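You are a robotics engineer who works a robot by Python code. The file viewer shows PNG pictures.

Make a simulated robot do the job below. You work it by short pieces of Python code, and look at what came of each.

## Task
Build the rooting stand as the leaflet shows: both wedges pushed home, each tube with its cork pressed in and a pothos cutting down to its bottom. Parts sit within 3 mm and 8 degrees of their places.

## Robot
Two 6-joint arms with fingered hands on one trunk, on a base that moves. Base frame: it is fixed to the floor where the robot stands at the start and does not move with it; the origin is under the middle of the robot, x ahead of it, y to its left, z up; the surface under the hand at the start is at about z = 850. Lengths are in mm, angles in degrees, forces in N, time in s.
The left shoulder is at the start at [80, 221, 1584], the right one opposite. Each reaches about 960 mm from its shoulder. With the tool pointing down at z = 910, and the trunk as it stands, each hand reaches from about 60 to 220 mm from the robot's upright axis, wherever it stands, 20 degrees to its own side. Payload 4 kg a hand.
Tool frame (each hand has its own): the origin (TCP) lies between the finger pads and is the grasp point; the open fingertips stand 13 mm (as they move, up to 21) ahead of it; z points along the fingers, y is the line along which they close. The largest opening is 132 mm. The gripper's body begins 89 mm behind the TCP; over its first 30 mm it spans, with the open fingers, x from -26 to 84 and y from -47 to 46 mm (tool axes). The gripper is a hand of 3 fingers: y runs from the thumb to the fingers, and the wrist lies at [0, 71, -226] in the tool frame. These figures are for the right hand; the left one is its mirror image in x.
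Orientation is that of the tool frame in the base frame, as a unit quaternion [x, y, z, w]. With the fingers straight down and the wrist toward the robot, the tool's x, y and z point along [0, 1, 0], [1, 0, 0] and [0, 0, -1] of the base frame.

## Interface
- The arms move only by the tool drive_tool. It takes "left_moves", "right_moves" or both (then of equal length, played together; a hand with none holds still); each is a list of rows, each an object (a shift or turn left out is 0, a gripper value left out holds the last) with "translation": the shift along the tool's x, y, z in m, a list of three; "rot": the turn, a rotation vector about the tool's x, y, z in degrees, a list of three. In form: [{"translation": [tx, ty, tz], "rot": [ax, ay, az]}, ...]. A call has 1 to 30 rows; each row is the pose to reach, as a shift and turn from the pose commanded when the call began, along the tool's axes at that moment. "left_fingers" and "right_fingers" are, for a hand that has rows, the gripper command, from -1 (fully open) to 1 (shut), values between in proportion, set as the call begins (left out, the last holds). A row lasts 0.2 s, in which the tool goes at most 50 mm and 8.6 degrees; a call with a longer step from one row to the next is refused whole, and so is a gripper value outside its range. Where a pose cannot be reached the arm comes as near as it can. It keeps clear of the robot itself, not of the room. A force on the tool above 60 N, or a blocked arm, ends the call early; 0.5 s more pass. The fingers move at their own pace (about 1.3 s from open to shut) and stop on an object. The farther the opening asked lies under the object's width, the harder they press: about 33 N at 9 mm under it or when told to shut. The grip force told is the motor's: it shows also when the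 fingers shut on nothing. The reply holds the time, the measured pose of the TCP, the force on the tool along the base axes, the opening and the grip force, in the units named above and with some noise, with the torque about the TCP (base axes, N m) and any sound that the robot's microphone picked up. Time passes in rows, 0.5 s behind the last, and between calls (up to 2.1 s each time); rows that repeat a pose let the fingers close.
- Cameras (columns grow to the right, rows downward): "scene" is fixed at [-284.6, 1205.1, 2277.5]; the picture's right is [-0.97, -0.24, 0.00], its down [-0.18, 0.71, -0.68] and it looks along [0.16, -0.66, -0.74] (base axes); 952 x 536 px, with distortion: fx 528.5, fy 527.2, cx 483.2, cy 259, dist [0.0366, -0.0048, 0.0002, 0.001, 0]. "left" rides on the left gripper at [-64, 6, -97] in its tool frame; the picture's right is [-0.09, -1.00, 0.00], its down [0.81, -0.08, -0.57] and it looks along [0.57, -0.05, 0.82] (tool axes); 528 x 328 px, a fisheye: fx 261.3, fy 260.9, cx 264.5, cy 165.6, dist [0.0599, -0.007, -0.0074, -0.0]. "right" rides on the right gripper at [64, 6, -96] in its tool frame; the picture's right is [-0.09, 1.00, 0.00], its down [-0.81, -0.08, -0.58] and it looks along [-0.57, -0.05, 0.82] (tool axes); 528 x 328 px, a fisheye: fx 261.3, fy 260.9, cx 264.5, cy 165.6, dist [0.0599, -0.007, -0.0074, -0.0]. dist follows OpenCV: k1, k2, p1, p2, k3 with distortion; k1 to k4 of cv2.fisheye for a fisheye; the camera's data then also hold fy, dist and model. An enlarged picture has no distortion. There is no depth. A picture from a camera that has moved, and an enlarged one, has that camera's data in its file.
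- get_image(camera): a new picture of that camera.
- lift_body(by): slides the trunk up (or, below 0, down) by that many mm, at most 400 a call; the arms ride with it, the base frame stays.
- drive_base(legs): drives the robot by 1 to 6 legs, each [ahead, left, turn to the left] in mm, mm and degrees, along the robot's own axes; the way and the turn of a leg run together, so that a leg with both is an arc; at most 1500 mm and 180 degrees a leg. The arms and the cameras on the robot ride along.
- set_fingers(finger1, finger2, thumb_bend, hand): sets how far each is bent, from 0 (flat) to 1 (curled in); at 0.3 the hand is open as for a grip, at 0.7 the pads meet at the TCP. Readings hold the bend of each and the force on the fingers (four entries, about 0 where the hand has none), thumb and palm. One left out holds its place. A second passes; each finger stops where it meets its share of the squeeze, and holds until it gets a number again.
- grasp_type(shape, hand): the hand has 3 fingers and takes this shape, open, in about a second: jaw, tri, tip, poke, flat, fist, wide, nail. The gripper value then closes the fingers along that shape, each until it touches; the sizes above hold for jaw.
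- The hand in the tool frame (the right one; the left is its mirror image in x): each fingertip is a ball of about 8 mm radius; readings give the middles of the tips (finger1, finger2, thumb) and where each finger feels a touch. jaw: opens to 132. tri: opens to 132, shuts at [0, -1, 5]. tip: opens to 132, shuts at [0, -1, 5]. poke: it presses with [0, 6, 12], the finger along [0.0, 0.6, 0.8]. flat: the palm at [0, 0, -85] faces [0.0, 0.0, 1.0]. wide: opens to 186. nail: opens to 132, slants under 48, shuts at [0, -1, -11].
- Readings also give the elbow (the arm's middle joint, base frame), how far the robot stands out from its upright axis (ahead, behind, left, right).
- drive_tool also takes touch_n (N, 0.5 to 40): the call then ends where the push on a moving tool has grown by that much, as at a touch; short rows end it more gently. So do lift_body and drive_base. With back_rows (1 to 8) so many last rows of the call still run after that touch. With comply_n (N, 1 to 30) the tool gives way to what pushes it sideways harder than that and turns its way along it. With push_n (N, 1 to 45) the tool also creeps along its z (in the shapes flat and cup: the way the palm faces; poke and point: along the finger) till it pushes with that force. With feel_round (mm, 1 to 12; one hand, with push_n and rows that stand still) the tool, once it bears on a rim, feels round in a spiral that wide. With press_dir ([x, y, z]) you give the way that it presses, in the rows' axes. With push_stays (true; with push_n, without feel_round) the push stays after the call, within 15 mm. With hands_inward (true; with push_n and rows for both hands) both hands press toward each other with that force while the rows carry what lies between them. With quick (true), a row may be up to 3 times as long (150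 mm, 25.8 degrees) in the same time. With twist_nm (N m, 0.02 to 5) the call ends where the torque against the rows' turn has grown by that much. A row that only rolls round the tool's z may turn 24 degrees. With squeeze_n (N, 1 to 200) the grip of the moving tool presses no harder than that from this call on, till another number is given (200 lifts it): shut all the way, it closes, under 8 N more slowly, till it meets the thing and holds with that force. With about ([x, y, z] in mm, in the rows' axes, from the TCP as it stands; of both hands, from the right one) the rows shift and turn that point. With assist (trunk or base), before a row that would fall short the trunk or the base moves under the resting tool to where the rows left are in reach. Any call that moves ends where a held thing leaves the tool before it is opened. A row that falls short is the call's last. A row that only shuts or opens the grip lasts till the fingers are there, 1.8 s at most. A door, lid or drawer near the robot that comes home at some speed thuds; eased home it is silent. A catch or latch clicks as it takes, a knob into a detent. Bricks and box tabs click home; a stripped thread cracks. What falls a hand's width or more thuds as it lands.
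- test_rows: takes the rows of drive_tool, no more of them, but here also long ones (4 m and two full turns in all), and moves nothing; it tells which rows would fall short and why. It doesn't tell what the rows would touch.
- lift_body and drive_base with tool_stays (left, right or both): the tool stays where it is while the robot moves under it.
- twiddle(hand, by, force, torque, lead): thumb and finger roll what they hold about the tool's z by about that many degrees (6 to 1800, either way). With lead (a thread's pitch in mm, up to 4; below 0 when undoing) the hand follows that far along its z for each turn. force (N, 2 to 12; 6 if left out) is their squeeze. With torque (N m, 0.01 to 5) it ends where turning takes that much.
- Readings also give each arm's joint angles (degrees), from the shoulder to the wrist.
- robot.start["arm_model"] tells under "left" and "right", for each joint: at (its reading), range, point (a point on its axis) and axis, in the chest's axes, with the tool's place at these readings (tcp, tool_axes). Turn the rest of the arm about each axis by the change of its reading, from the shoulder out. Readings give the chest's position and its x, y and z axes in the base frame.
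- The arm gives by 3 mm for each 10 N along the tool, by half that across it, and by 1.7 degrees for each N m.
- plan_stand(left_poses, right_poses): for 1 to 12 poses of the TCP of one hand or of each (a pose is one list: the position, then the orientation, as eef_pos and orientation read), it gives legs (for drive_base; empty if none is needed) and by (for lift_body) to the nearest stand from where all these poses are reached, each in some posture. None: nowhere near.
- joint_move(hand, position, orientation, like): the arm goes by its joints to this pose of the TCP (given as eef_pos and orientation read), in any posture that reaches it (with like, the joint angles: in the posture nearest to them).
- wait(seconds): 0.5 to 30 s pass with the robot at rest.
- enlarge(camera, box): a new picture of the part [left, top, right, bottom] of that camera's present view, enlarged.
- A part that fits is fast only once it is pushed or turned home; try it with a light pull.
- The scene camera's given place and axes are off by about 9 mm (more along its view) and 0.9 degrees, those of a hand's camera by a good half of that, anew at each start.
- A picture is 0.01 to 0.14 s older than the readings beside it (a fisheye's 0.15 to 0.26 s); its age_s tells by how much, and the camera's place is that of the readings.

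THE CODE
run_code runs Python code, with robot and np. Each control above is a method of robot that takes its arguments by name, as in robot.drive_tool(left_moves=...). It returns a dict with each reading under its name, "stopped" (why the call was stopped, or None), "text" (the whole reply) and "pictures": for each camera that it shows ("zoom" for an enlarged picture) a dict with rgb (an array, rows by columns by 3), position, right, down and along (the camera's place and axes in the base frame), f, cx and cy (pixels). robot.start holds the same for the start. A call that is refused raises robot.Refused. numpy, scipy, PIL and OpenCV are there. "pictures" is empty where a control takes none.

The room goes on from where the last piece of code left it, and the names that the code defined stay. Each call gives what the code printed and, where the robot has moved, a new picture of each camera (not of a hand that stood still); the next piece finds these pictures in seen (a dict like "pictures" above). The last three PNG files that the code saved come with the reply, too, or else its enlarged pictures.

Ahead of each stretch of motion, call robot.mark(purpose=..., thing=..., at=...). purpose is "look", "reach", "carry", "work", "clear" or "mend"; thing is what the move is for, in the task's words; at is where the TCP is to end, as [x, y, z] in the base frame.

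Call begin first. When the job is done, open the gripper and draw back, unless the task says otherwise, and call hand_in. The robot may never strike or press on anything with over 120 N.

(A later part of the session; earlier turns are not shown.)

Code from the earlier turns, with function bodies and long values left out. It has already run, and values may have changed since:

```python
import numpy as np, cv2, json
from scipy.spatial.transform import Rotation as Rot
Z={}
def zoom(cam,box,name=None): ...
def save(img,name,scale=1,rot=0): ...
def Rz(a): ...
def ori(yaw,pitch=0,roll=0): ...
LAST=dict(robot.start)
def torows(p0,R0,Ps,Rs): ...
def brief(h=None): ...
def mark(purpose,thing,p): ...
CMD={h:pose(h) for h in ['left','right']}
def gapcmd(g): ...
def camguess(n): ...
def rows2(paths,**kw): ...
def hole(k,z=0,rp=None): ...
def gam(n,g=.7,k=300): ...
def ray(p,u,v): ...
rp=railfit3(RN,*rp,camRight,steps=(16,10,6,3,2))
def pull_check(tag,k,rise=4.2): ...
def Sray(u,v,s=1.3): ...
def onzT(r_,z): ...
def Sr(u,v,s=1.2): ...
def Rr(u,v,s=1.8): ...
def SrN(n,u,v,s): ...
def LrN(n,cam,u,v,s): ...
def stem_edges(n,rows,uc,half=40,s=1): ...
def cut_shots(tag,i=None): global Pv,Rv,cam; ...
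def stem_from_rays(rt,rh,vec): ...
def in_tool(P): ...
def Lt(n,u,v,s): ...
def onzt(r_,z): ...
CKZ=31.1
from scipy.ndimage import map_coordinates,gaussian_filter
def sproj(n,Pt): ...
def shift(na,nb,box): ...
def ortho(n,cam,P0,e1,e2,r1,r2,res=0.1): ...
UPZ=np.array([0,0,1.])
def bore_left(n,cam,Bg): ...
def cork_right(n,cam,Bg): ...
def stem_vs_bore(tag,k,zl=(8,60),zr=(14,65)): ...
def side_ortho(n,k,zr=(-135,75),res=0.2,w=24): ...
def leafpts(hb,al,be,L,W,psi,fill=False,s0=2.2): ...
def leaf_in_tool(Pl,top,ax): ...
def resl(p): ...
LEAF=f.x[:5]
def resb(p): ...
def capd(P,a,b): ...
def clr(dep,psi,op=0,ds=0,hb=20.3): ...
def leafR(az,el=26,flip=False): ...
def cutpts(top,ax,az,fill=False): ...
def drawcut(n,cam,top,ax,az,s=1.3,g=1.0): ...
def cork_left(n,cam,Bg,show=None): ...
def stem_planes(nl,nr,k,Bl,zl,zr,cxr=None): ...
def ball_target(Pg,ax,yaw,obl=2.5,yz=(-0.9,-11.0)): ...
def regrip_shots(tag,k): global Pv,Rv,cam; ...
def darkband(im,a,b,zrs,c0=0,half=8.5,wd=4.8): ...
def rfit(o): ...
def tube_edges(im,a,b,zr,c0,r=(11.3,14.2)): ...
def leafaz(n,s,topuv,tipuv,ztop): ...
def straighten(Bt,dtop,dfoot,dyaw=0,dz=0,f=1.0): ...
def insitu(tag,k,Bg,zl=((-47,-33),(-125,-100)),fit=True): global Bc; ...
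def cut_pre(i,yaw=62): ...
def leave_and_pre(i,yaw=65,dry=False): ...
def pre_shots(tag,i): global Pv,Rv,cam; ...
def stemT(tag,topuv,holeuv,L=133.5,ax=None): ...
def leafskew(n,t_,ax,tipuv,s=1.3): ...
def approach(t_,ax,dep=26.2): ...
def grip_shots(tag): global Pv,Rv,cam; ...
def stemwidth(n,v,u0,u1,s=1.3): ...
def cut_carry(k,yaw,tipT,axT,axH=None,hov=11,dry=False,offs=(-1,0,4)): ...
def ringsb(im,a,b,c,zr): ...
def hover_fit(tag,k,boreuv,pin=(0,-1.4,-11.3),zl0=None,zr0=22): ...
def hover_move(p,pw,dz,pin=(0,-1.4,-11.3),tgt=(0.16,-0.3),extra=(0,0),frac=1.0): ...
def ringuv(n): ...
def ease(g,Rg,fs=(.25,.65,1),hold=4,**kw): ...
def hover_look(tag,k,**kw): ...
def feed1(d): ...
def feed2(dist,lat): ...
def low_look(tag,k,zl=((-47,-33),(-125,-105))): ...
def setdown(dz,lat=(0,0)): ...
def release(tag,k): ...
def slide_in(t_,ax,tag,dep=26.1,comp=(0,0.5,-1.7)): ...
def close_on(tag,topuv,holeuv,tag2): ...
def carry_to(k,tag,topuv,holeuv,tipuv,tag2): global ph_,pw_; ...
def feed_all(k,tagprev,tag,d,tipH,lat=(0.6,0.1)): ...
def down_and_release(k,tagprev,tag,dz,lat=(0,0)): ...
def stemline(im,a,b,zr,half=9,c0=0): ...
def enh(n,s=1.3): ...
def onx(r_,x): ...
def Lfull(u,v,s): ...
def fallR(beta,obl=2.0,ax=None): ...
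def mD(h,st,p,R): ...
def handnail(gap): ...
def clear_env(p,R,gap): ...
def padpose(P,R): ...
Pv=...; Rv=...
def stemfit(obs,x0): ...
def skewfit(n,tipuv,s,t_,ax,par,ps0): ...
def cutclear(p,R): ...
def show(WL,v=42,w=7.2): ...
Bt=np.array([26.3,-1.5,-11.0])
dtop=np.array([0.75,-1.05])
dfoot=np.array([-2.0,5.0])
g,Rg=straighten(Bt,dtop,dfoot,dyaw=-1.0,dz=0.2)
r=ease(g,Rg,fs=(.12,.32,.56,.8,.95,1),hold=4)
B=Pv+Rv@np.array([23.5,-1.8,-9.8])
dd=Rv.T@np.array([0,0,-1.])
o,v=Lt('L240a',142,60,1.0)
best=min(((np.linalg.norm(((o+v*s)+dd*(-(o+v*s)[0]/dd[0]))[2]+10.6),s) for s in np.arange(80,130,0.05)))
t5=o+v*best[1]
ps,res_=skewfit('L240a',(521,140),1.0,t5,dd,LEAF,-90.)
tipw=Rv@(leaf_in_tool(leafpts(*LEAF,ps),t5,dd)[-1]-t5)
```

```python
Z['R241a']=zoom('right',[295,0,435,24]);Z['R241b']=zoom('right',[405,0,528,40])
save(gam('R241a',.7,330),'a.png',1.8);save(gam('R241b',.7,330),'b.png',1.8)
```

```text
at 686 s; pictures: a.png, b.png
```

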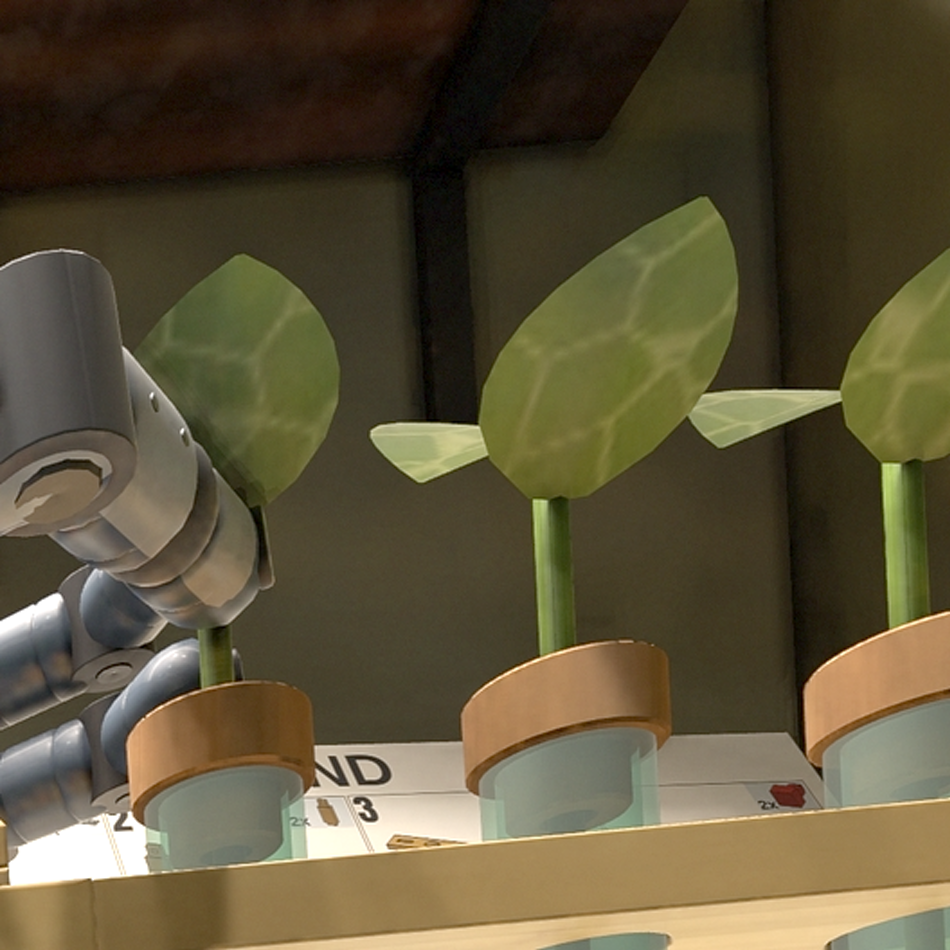

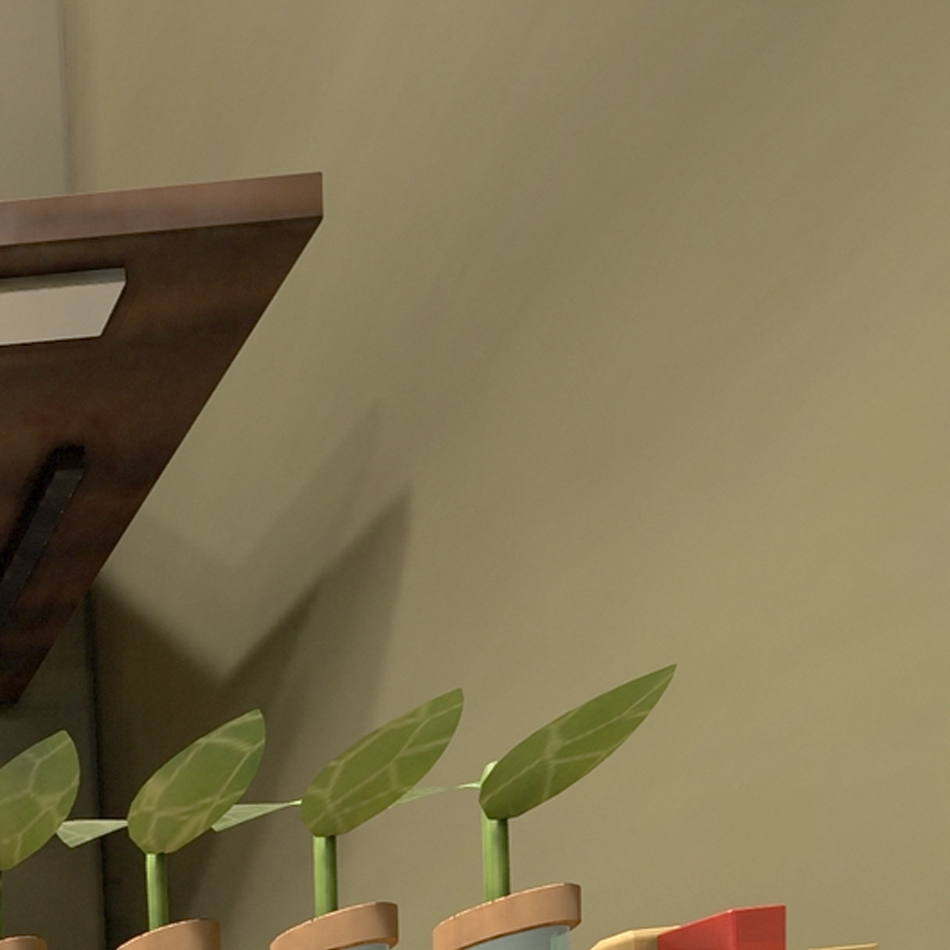

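```python
def heading(n,s,k,stem_lo,stem_hi,tip,L=36.44):
    cr=camguess(n);B=hole(k,CKZ,rp)+[0.3,-0.6,0]
    def at(uv):   # point of the ray on the vertical plane n=B[0]
        o,d=LrN(n,cr,*uv,s);return o+d*(B[0]-o[0])/d[0]
    a,b=at(stem_lo),at(stem_hi);ax=(b-a)/(b[2]-a[2]);o,d=LrN(n,cr,*tip,s)
    S=b+(B[2]+45-b[2])*np.array([0,np.clip(ax[1],-.012,.012),1])
    t=np.arange(100,420,0.02);P=o+t[:,None]*d;rr=np.linalg.norm((P-S)[:,:2],axis=1);i=np.where(rr<L)[0]
    if len(i)==0: i=[rr.argmin()]
    Pt=P[i[0]];v=S-Pt;print(k,'heading %.1f'%np.degrees(np.arctan2(v[1],v[0])),'tip over cork %.1f'%(Pt[2]-B[2]),'lean u %.1f'%np.degrees(ax[1]),'stem-model u %.1f'%(a[1]-B[1]),'rmin %.1f'%rr.min())
heading('R241a',1.8,2,(217,682),(214.5,632),(243,254))
heading('R241a',1.8,1,(558,645),(551,505),(704,196))
heading('R241b',1.8,0,(158,922),(155,857),(259,709))
heading('R241b',1.8,-1,(326,910),(324,840),(461,688))
heading('R241b',1.8,-2,(497,893),(495,824),(676,664))
```

```text
2 heading -5.9 tip over cork 45.5 lean u -0.8 stem-model u 1.7 rmin 7.5
1 heading 3.3 tip over cork 46.6 lean u -0.1 stem-model u 3.6 rmin 21.6
0 heading 1.8 tip over cork 46.8 lean u 0.5 stem-model u 5.2 rmin 25.8
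-1 heading -0.8 tip over cork 46.9 lean u 0.3 stem-model u 5.7 rmin 28.0
-2 heading 0.9 tip over cork 47.3 lean u 1.1 stem-model u 6.1 rmin 30.8
at 686 s; pictures: none, as the robot has not moved
```

```python
p0,R0=CMD['left'];pc=p0+R0@np.array([0,-0.7,-10.6]);Q=Rz(5.0);g=pc+np.array([-0.6,0.7,0.2])+Q@(p0-pc);Rg=Q@R0
mark('work','pothos cutting, leaves across the rail',g)
r=ease(g,Rg,fs=(.1,.28,.5,.72,.9,1),hold=4);print(r['stopped']);brief('left');print(LAST['left_mean force'],LAST['left_finger forces'],r.get('left_touch'))
regrip_shots('242',2);print('top moved',shift('L240a','L242a',(120,50,160,90)))
B=Pv+Rv@np.array([23.3,-1.8,-8.5]);Z['L242d']=zoom('left',[200,215,300,328]);insitu('242',2,B,zl=((-47,-33),))
Z['R242a']=zoom('right',[295,0,435,24]);save(gam('R242a',.7,330),'c.png',1.8)
```

```text
None
left t688.5 p [ 584.78   86.29 1007.8 ] y [0.99 0.14 0.03] z [ 0.14 -0.99  0.09] F [0.06 0.22 0.2 ] gap 2.5 gf 2.3 q [-27.6  12.3  94.8  94.2 -93.7  13. ]
[-0.03, 0.06, -0.18] [0.3, 0.4, 0.1, 0.0, 0.8, 0.0] [None, [11.6, 1.7, -9.0], [1.2, -2.1, -8.3]]
top moved [-17.81 -33.55]
right: cork -2.09 tube(-57) -1.95 | stem-tube top 0.54 foot -3.87 (res 0.02) er [-0.28 -0.96]
cork in tool [22.83 -1.64 -7.38] res 0.21
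left el [-0.99 -0.12] D 105.8 H 84.9
[[-46.  -42.  -38.  -34. ]
 [  1.    0.9   0.7   0.6]]
at 689 s; pictures: scene, left, a.png, b.png, c.png
```

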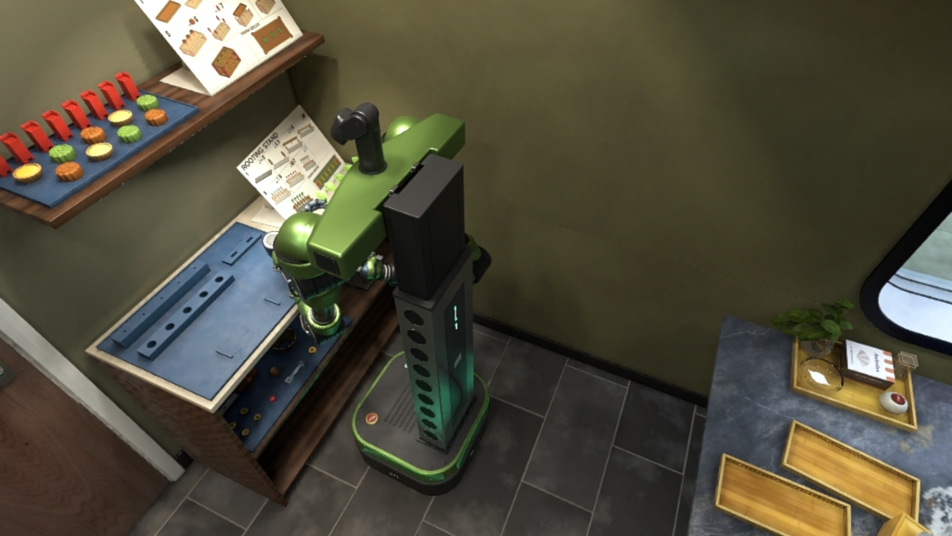

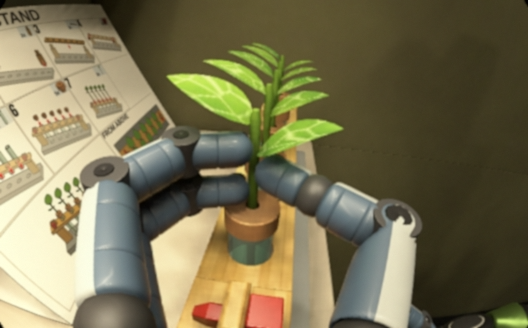

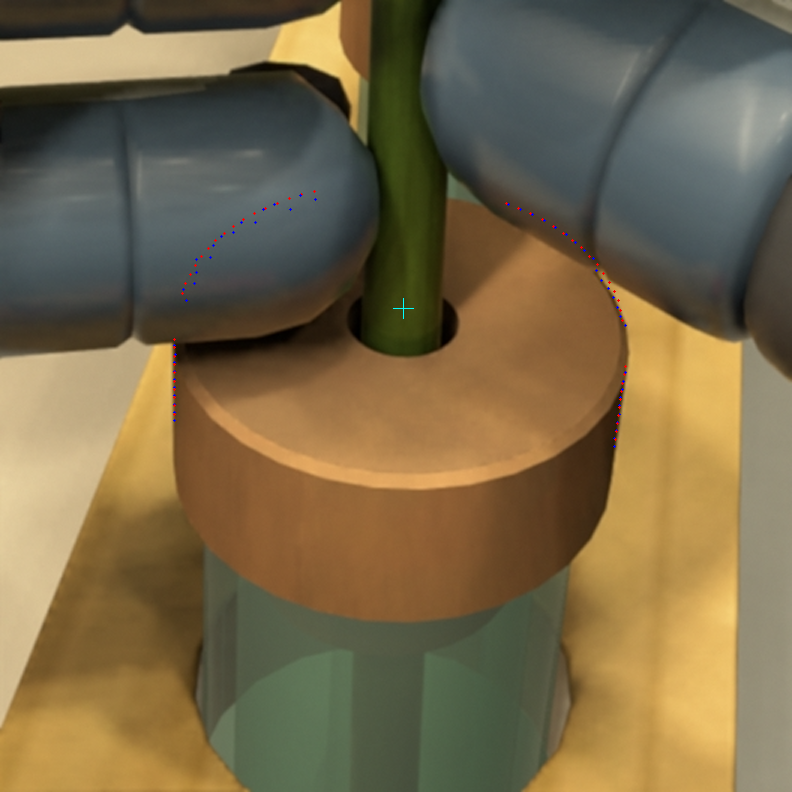

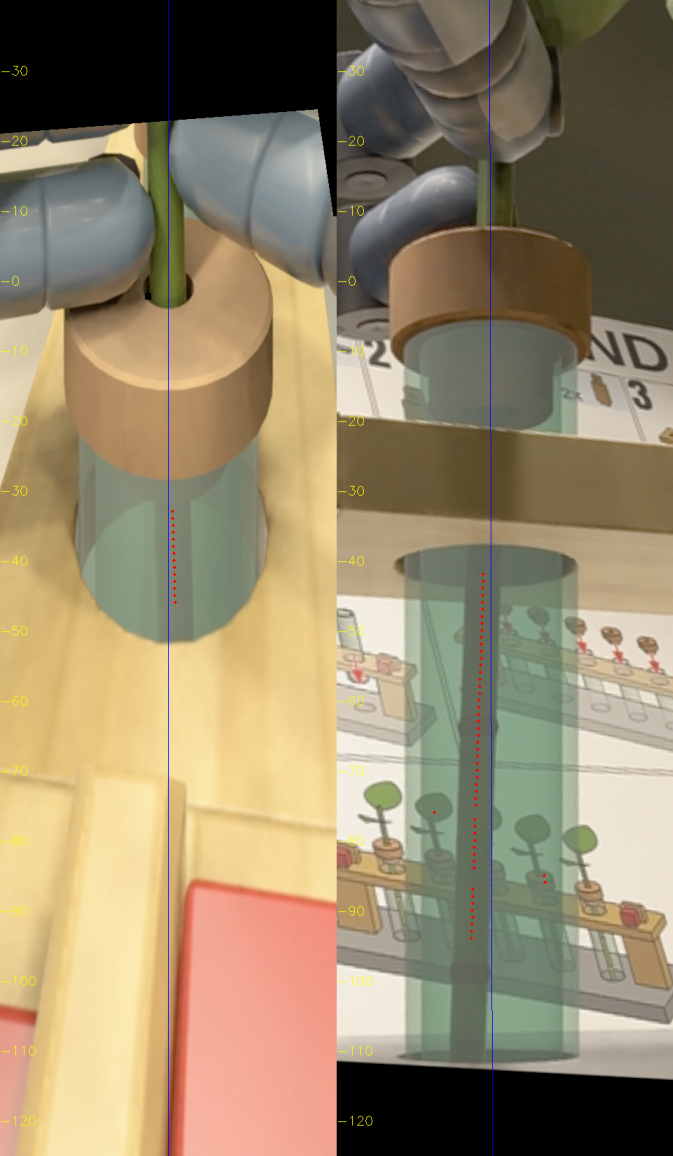

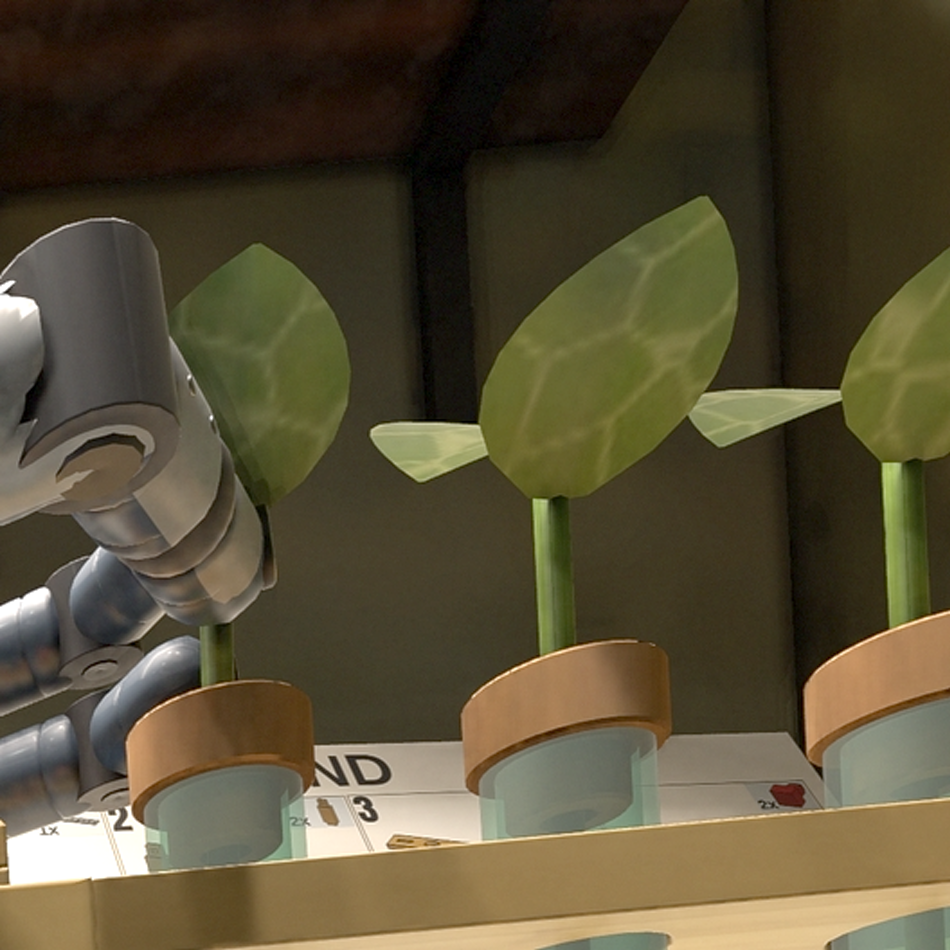

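```python
p0,R0=CMD['left']
S=p0+R0@np.array([0,-0.5,-8.4])+np.array([0.6,-0.4,0])          # stem at pinch height once it rests
axw=np.array([0.026,-0.046,1.0]);axw/=np.linalg.norm(axw)        # its lean, up the stem
Rg=ori(2,90);Rg=Rot.from_rotvec(np.cross(-Rg[:,0],axw)).as_matrix()@Rg;Rg=Rg@Rot.from_euler('y',-1.0,degrees=True).as_matrix()
print('stem in new tool',Rg.T@-axw,Rg[:,2])
g=S+axw*1.1-Rg@np.array([0,-0.8,-11.5]);print(g-p0)
w=Rot.from_matrix(Rg@R0.T).as_rotvec();pin=np.array([0,-0.8,-11.5]);a0=p0+R0@pin;a1=g+Rg@pin
W=[]
for f in (0,0,.1,.3,.55,.8,.95,1,1,1,1,1):
    R=Rot.from_rotvec(w*f).as_matrix()@R0;W.append((a0+(a1-a0)*f-R@pin,R))
print(robot.test_rows(left_moves=torows(p0,R0,np.array([x[0] for x in W]),np.array([x[1] for x in W])))['text'][:200])
mark('mend','pothos cutting, new grip to centre it',g)
r=rows2({'left':W},left_fingers=gapcmd(13));print(r['stopped']);brief('left');print(LAST['left_mean force'],LAST['left_finger forces'],r.get('left_touch'))
regrip_shots('243',2)
B=Pv+Rv@np.array([24,-1.8,-9.5]);Z['L243d']=zoom('left',[200,215,300,328]);insitu('243',2,B,zl=((-47,-33),))
Z['R243a']=zoom('right',[295,0,435,24]);save(np.hstack([gam('R243a',.7,330),Z['L243a']['rgb']]),'c.png',1.3)
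```

```text
stem in new tool [ 1.   -0.   -0.02] [ 0.03 -1.   -0.03]
[ 0.18 -3.7  -0.07]
every row is in reach
left fingertips at the last pose, as now bent (base frame): [[600.0, -25.0, 1019.0], [600.0, -25.0, 995.0], [581.0, -21.0, 1008.0]]
None
left t691.7 p [ 584.57   82.27 1007.6 ] y [ 1.    0.04 -0.02] z [ 0.04 -1.   -0.03] F [ 0.37 -0.33 -0.5 ] gap 12.5 gf 0.1 q [ -27.1   16.6   93.    92.8 -100.4   21.6]
[0.27, -0.01, 0.11] [0.0, 0.1, 0.0, 0.1, 0.1, 0.0] None
right: cork -2.17 tube(-57) -2.00 | stem-tube top 0.80 foot -2.76 (res 0.03) er [-0.28 -0.96]
cork in tool [24.63 -1.47 -7.99] res 0.44
left el [-1.    0.01] D 94.4 H 98.6
[[-46.  -42.  -38.  -34. ]
 [  1.6   1.4   1.2   1. ]]
at 692 s; pictures: scene, left, a.png, b.png, c.png
```

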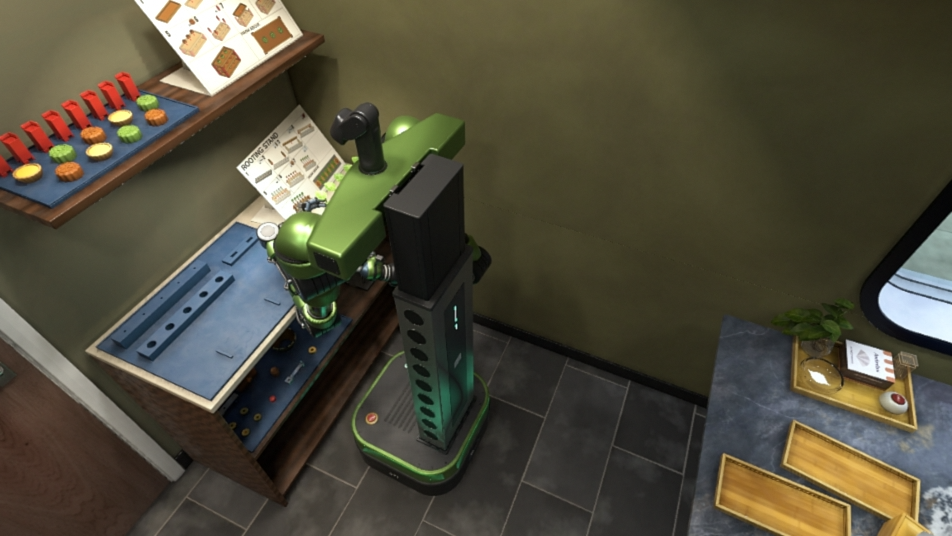

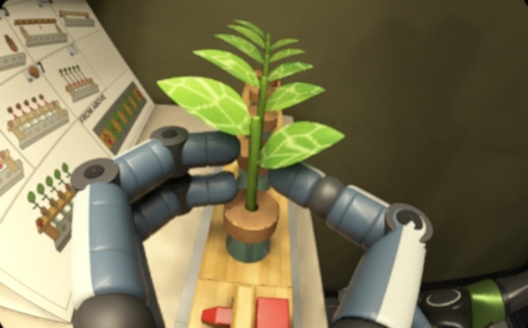

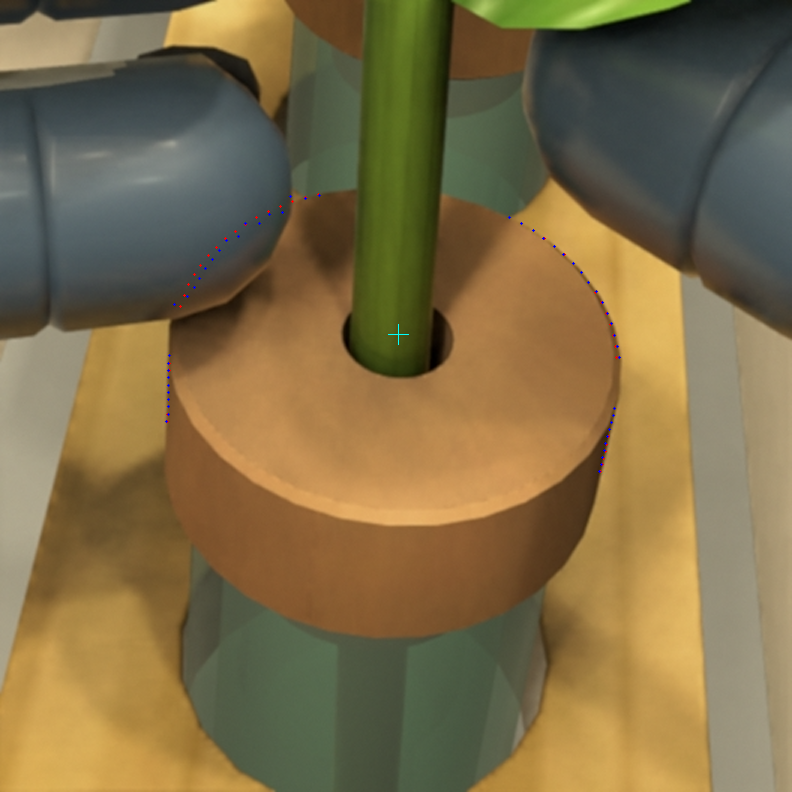

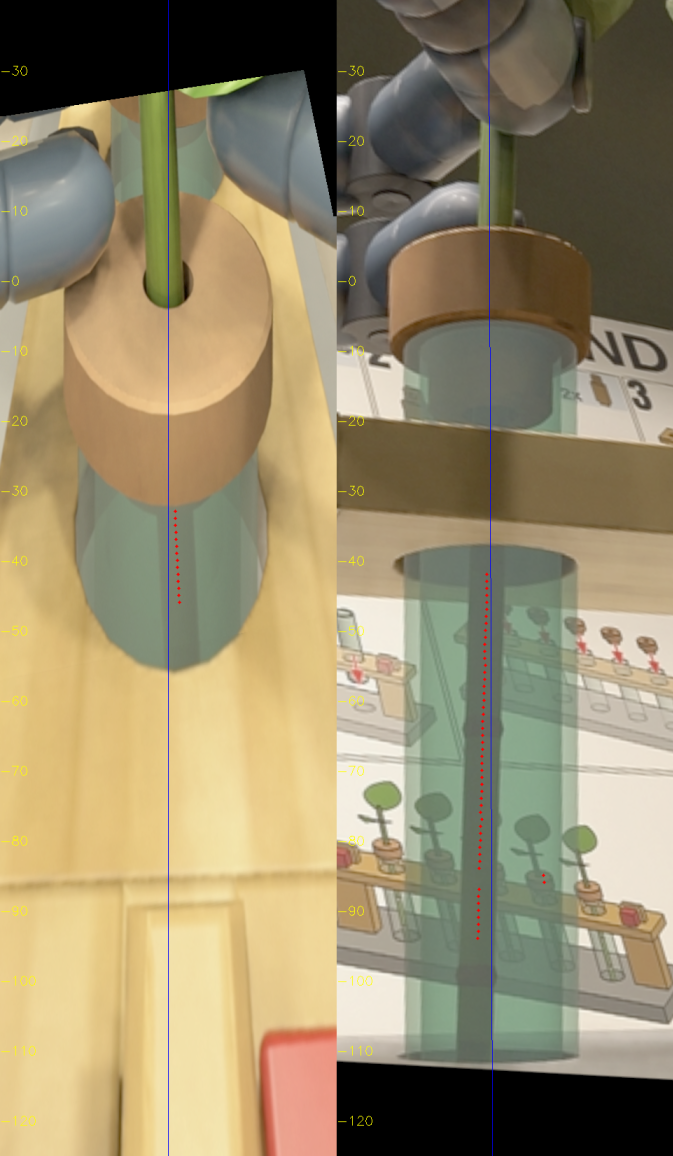

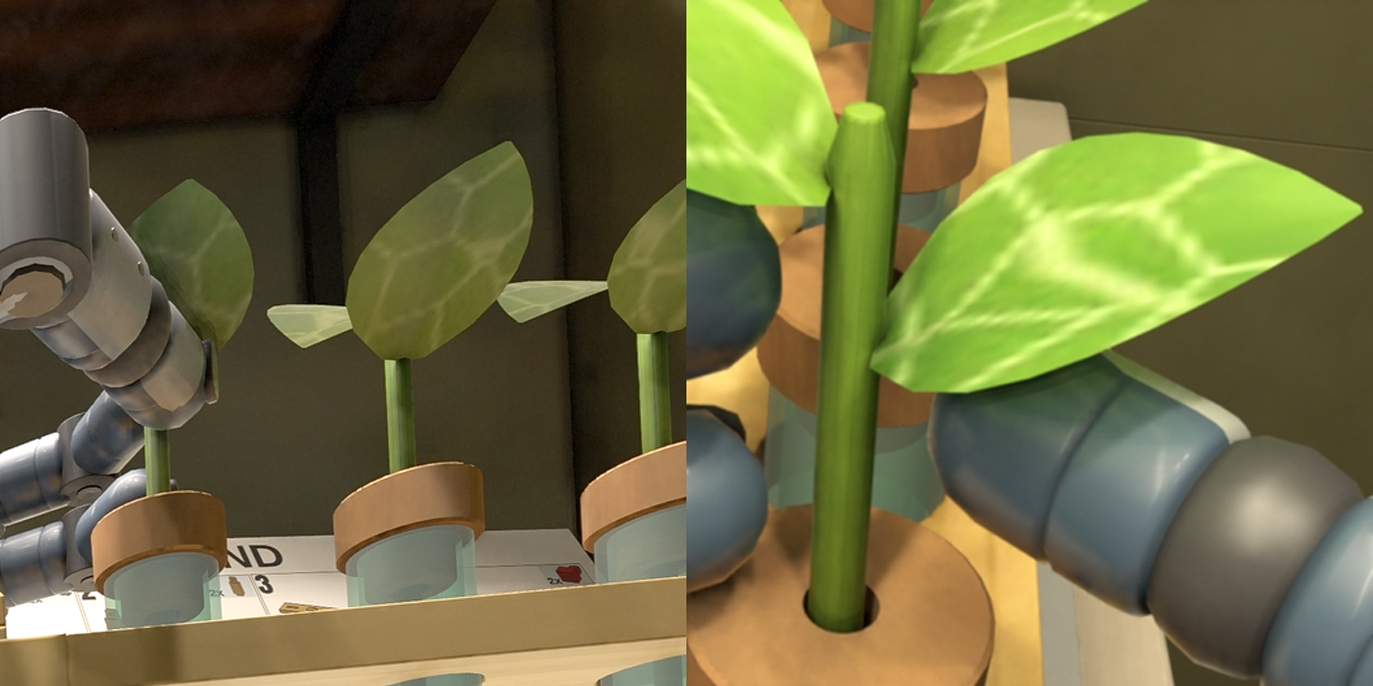

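```python
def heading2(n,s,k,stem_lo,tip,lean,qn,L=36.44):
    cr=camguess(n);B=hole(k,CKZ,rp)+[0.3+qn,-0.6,0]
    o,d=LrN(n,cr,*stem_lo,s);a=o+d*(B[0]-o[0])/d[0];S=a+(B[2]+46-a[2])*np.r_[lean,1]
    o,d=LrN(n,cr,*tip,s);t=np.arange(100,420,0.02);P=o+t[:,None]*d;rr=np.linalg.norm((P-S)[:,:2],axis=1);Pt=P[np.where(rr<L)[0][0]];v=S-Pt
    print(k,'heading %.1f'%np.degrees(np.arctan2(v[1],v[0])),'tip over cork %.1f'%(Pt[2]-B[2]))
heading2('R241a',1.8,2,(217,682),(243,254),(0.001,-0.007),0.7)
heading2('R242a',1.8,2,(217.5,682),(259,243),(0.022,-0.047),0.1)
heading2('R243a',1.3,2,(158,490),(190,179),(0.042,-0.046),0.6)
o,v=Lt('L243a',138.5,85.4,1.0);t6=onzt((o,v),-11.5);dd=Rv.T@-np.array([0.042,-0.046,1]);dd/=np.linalg.norm(dd);print(t6,dd,t6+dd*(-t6[0]/dd[0]))
ps,res_=skewfit('L243a',((1362-686)/1.3,209/1.3),1.0,t6,dd,LEAF,-90.);print(ps,res_,'heading',np.degrees(np.arctan2(Rv[1,1],Rv[0,1]))-(ps+90))
```

```text
2 heading -5.5 tip over cork 46.0
2 heading -4.3 tip over cork 47.2
2 heading -3.4 tip over cork 47.3
[-27.35   0.3  -11.5 ] [ 1.   -0.02 -0.02] [  0.    -0.36 -11.94]
-86.7 [-0.2  0.1] heading -0.9247235632915762
at 692 s; pictures: none, as the robot has not moved
```

```python
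p0,R0=CMD['left'];mark('mend','pothos cutting, new grip to centre it',p0)
r=rows2({'left':[(p0,R0)]*5},left_fingers=gapcmd(0.8),squeeze_n=2);print(r['stopped']);brief('left');print(LAST['left_mean force'],LAST['left_finger forces'],r.get('left_touch'),LAST['left_fingertips'])
regrip_shots('244',2)
B=Pv+Rv@np.array([24.6,-1.5,-8.0]);Z['L244d']=zoom('left',[200,215,300,328]);insitu('244',2,B,zl=((-47,-33),),fit=False)
save(np.hstack([Z['L243a']['rgb'],Z['L244a']['rgb']]),'c.png',1.2)
```

```text
None
left t693.3 p [ 584.55   82.37 1007.6 ] y [ 1.    0.04 -0.02] z [ 0.04 -1.   -0.03] F [-0.23 -0.35 -1.1 ] gap 1.8 gf 2.1 q [ -27.1   16.5   93.    92.8 -100.4   21.6]
[0.02, 0.08, 0.15] [1.0, 1.0, 0.0, 0.0, 1.6, 0.1] [[-12.4, 1.6, -9.3], [11.0, 2.1, -10.0], [0.2, -3.4, -10.4]] [[-12.3, 9.5, -10.8], [11.8, 9.6, -10.8], [-0.3, -10.7, -12.9]]
right: cork -2.39 tube(-57) -2.40 | stem-tube top 1.15 foot -4.30 (res 0.02) er [-0.28 -0.96]
left el [-1.    0.01] D 94.3 H 98.6
[[-46.  -42.  -38.  -34. ]
 [  1.4   1.3   1.1   1. ]]
at 693 s; pictures: scene, left, b.png, c.png
```

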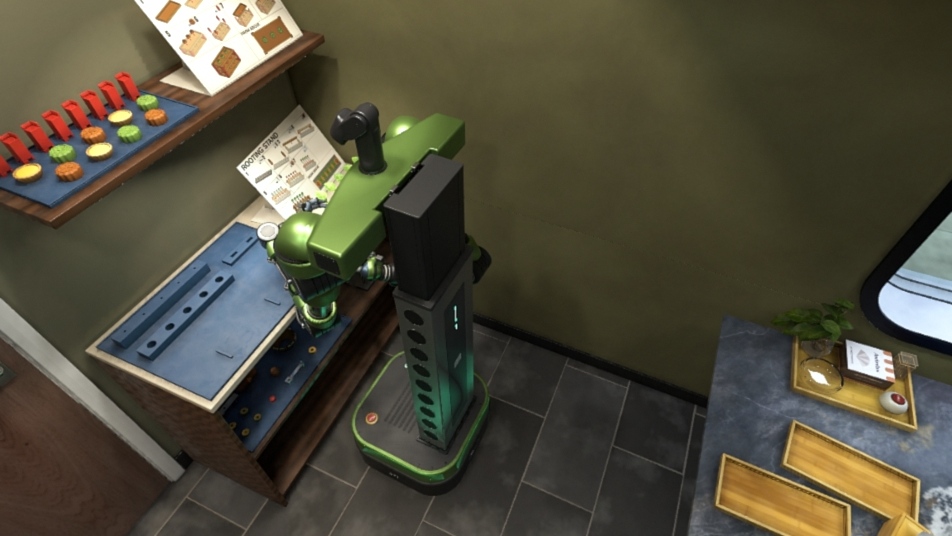

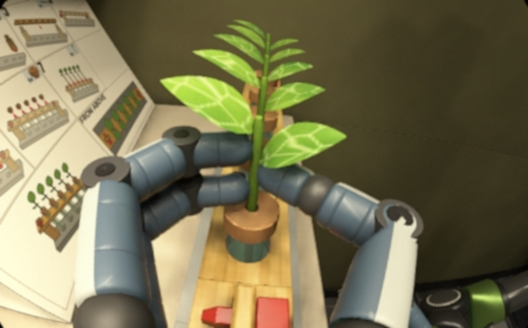

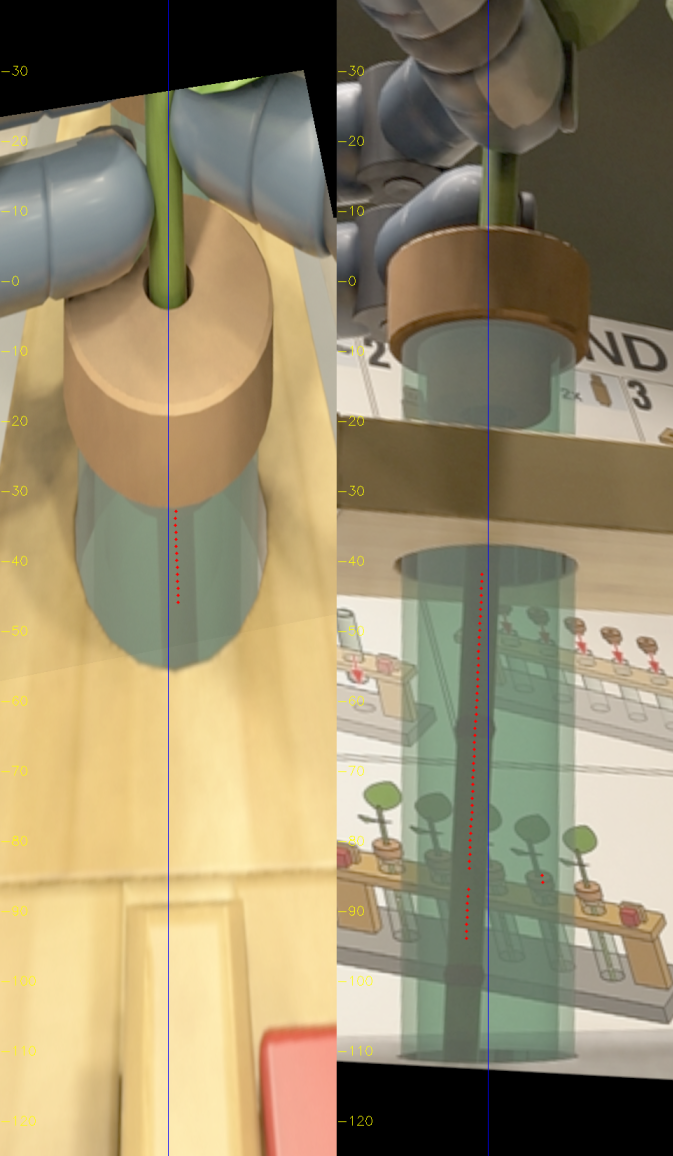

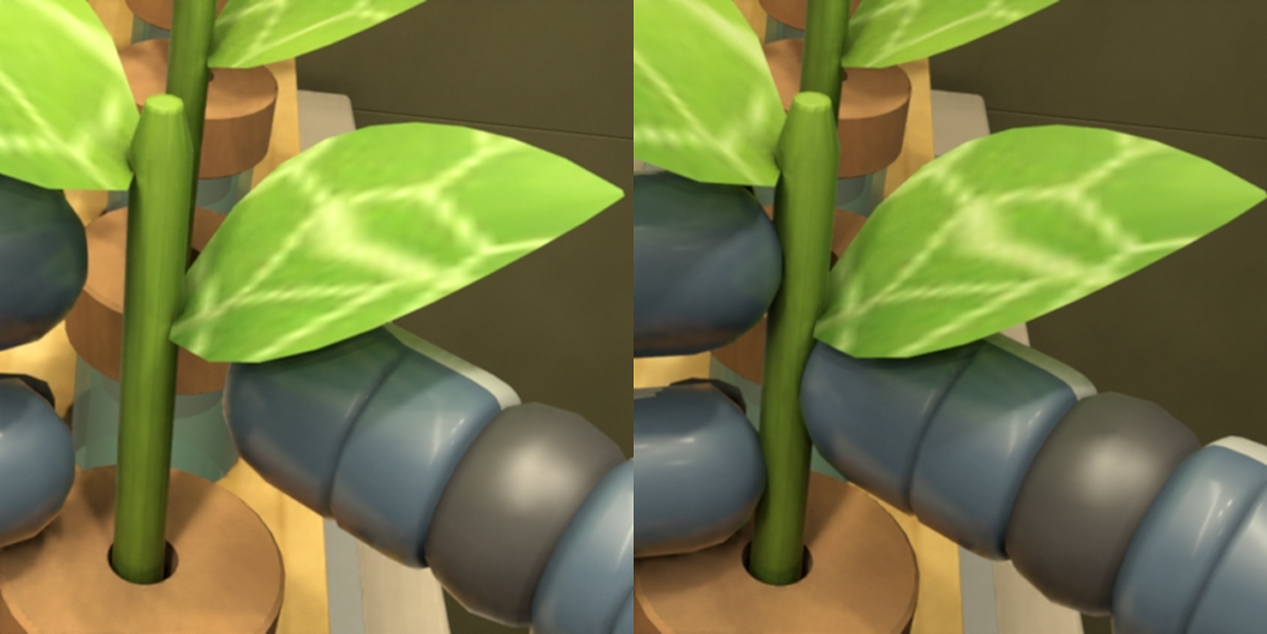

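```python
Bt=np.array([24.0,-1.2,-12.0]);dtop=np.array([0.0,-1.0]);dfoot=np.array([-3.3,4.8])
W=[straighten(Bt,dtop,dfoot,dyaw=2.5,dz=1.5,f=1.0)]
g,Rg=W[0];p0,R0=CMD['left'];w=Rot.from_matrix(Rg@R0.T).as_rotvec();b0=p0+R0@Bt;b1=g+Rg@Bt;print(b1-b0,g-p0)
W=[]
for fz,f in ((.5,0),(.9,.1),(1,.3),(1,.55),(1,.8),(1,.95),(1,1),(1,1),(1,1),(1,1),(1,1)):
    R=Rot.from_rotvec(w*f).as_matrix()@R0;W.append((b0+(b1-b0)*np.array([min(1,f*1.5),min(1,f*1.5),fz])-R@Bt,R))
mark('mend','pothos cutting onto the tube axis',g)
r=rows2({'left':W});print(r['stopped']);brief('left');print(LAST['left_mean force'],LAST['left_finger forces'],r.get('left_touch'))
regrip_shots('245',2);print('top moved',shift('L244a','L245a',(125,70,170,110)))
B=Pv+Rv@np.array([26,-1.5,-8.5]);Z['L245d']=zoom('left',[200,215,300,328]);insitu('245',2,B,zl=((-47,-33),))
Z['R245a']=zoom('right',[295,0,435,24]);save(np.hstack([gam('R245a',.7,330),Z['L245a']['rgb']]),'c.png',1.3)
```

```text
[-0.04  1.    1.45] [-0.18  2.19  2.07]
None
left t695.6 p [ 583.88   84.17 1010.6 ] y [1.   0.08 0.01] z [ 0.08 -1.    0.01] F [ 0.14 -0.18  0.5 ] gap 1.8 gf 1.9 q [-27.1  14.8  94.4  93.1 -97.9  18.7]
[-0.11, 0.0, 0.22] [0.7, 0.9, 0.0, 0.0, 1.6, 0.1] [[-11.3, 2.2, -9.4], [10.6, 2.0, -9.8], [0.0, -3.0, -10.2]]
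top moved [0.5  0.56]
right: cork -2.78 tube(-57) -2.62 | stem-tube top 0.28 foot -0.64 (res 0.02) er [-0.28 -0.96]
cork in tool [26.5  -1.43 -7.45] res 0.25
left el [-1.   -0.05] D 99.2 H 96.2
[[-46.  -42.  -38.  -34. ]
 [  0.4   0.4   0.3   0.2]]
at 696 s; pictures: scene, a.png, b.png, c.png
```

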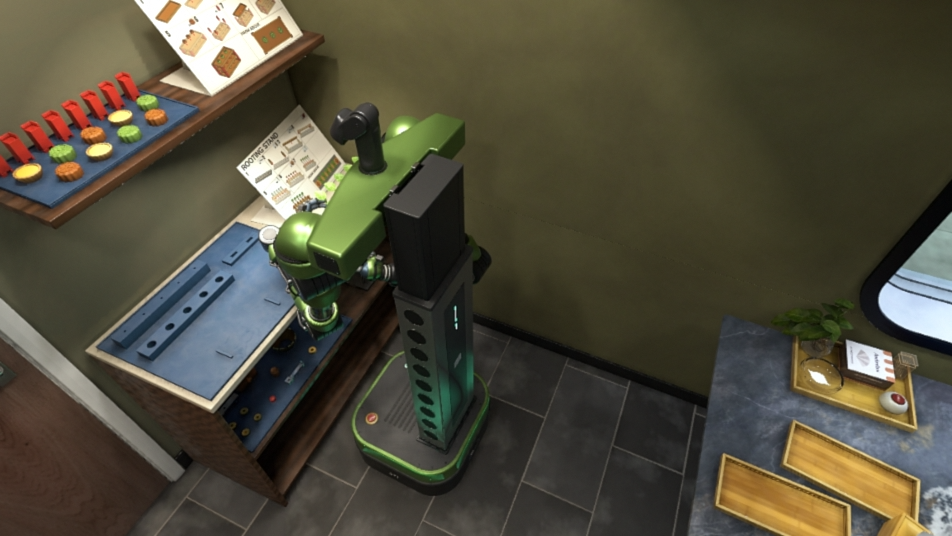

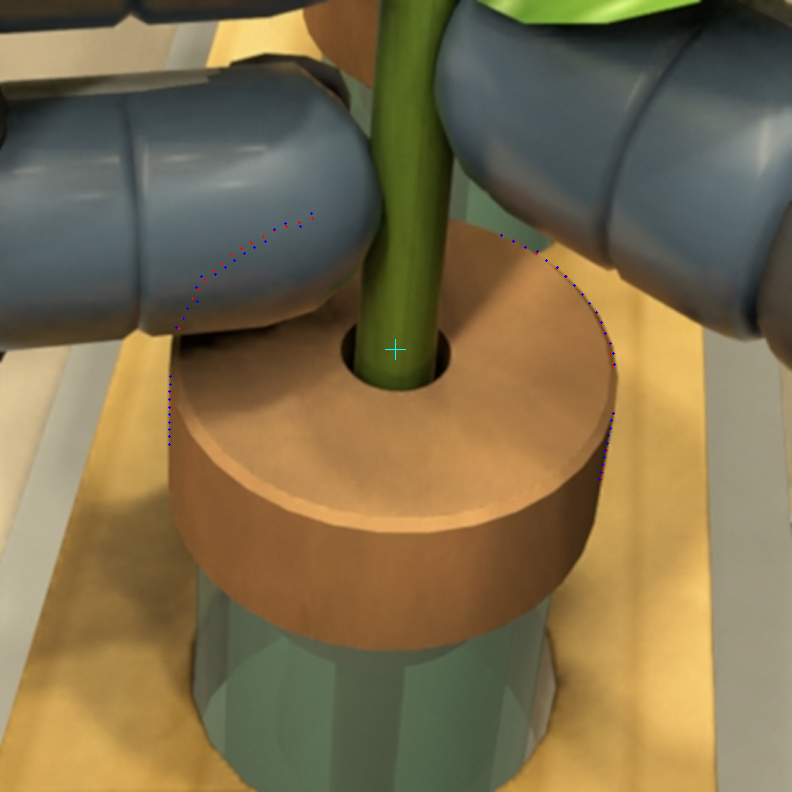

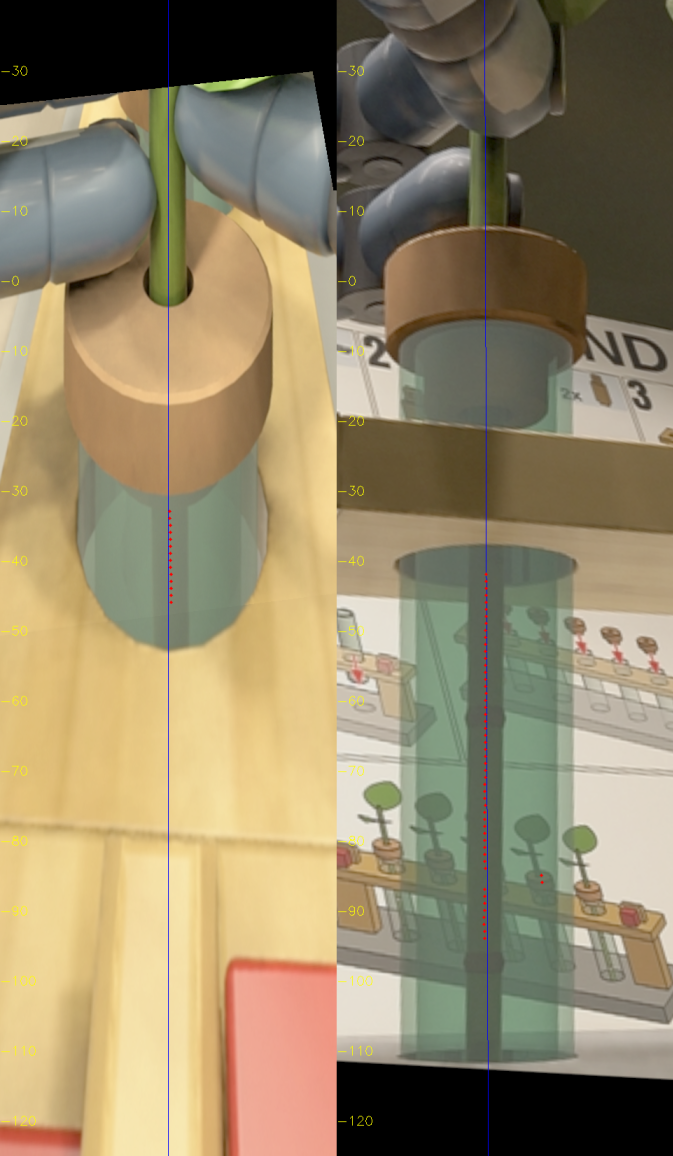

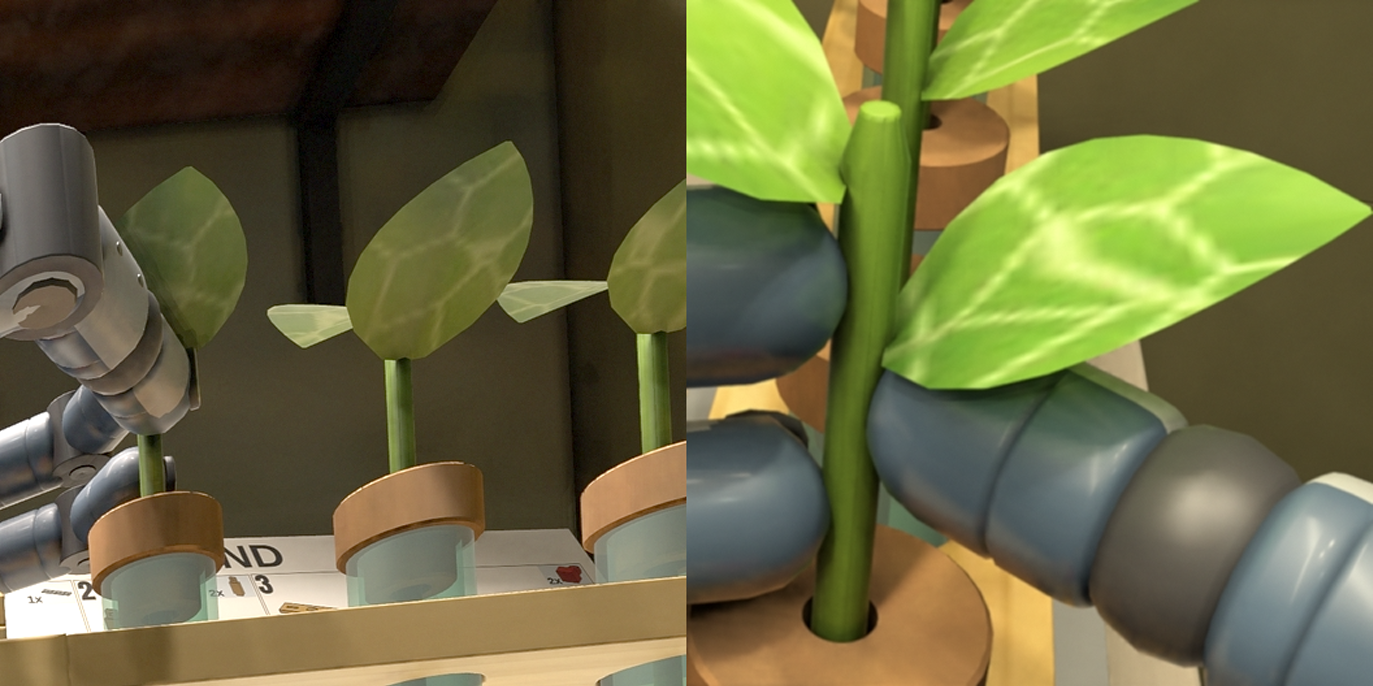

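```python
heading2('R245a',1.3,2,(152,490),(190,167),(0.008,-0.012),0.0)
def ringz(tag,k=2):
    B0=hole(k,CKZ,rp)+[0.3,-0.6,0];cr=camguess('R'+tag);cx,w,zz,er,_,_,_=cork_right('R'+tag,cr,B0)
    imr,a,b=ortho('R'+tag,cr,B0,er,UPZ,(-24,24),(-125,40));o=darkband(imr,a,b,[(-95,-42)],cx);c2,e2=rfit(o);te=tube_edges(imr,a,b,(-70,-44),cx);tm=np.median((te[:,1]+te[:,2])/2)
    L=imr.mean(2);js=np.where((b>-70)&(b<-57))[0];pr=np.array([sum(np.interp(np.polyval(c2,b[j])+s*2.7,a,L[j]) for s in(-1,1)) for j in js]);pr=gaussian_filter(pr,8)
    return round(float(b[js[pr.argmin()]]),2),round(float(np.polyval(c2,-119.5)-(cx+(tm-cx)*119.5/57)),2)
print([(t_,ringz(t_)) for t_ in ('239','240','242','243','244','245')])
setdown(2.1,(-0.1,0.1))
regrip_shots('246',2);s_=shift('L245a','L246a',(125,70,170,110));rz,ft=ringz('246');print('top moved',s_,rz,ft)
if (s_[1]<-0.8 or rz<ringz('243')[0]+0.4) and abs(ft)<1.6:
    p0,R0=CMD['left'];mark('clear','pothos cutting',p0)
    r=rows2({'left':[(p0,R0)]*3},left_fingers=gapcmd(28));brief('left');print(LAST['left_mean force'],LAST['left_finger forces']);regrip_shots('247',2);tg='247'
else: tg='246';print('not released')
B=Pv+Rv@np.array([24.5,-1.5,-7.6]);Z['L%sd'%tg]=zoom('left',[200,215,300,328]);insitu(tg,2,B,zl=((-47,-33),));print(ringz(tg))
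Z['R%sa'%tg]=zoom('right',[295,0,435,24]);save(np.hstack([gam('R%sa'%tg,.7,330),Z['L%sa'%tg]['rgb']]),'c.png',1.3)
```

```text
2 heading 0.1 tip over cork 48.0
[('239', (-62.7, 1.07)), ('240', (-64.6, 0.41)), ('242', (-63.9, -3.87)), ('243', (-64.1, -2.76)), ('244', (-64.3, -4.3)), ('245', (-62.5, -0.64))]
left t697.1 p [ 583.94   84.89 1007.7 ] y [1.   0.08 0.01] z [ 0.08 -1.    0.01] F [ 0.45 -0.22  1.5 ] gap 1.8 gf 2.8 q [-27.1  14.7  94.2  93.1 -97.9  18.4]
mean F [-0.26, -0.04, 0.7] [0.8, 0.8, 0.0, 0.0, 1.7, 0.0] [[-12.1, 2.0, -9.1], [11.4, 1.9, -10.4], [0.5, -3.1, -9.8]]
top moved [ 0.73 -3.56] -64.4 -1.15
left t698.7 p [ 583.96   84.8  1007.6 ] y [1.   0.08 0.01] z [ 0.08 -1.    0.01] F [-0.72 -0.45  0.6 ] gap 26.8 gf 0.1 q [-27.1  14.7  94.2  93.1 -97.9  18.3]
[-0.15, 0.01, 0.24] [0.0, 0.0, 0.1, 0.0, 0.0, 0.1]
right: cork -2.80 tube(-57) -2.60 | stem-tube top 0.25 foot -1.18 (res 0.02) er [-0.28 -0.96]
cork in tool [24.06 -1.35 -7.3 ] res 0.37
left el [-1.   -0.05] D 99.2 H 93.9
[[-46.  -42.  -38.  -34. ]
 [ -0.5  -0.5  -0.5  -0.6]]
(-64.5, -1.18)
at 699 s; pictures: scene, left, a.png, b.png, c.png
```

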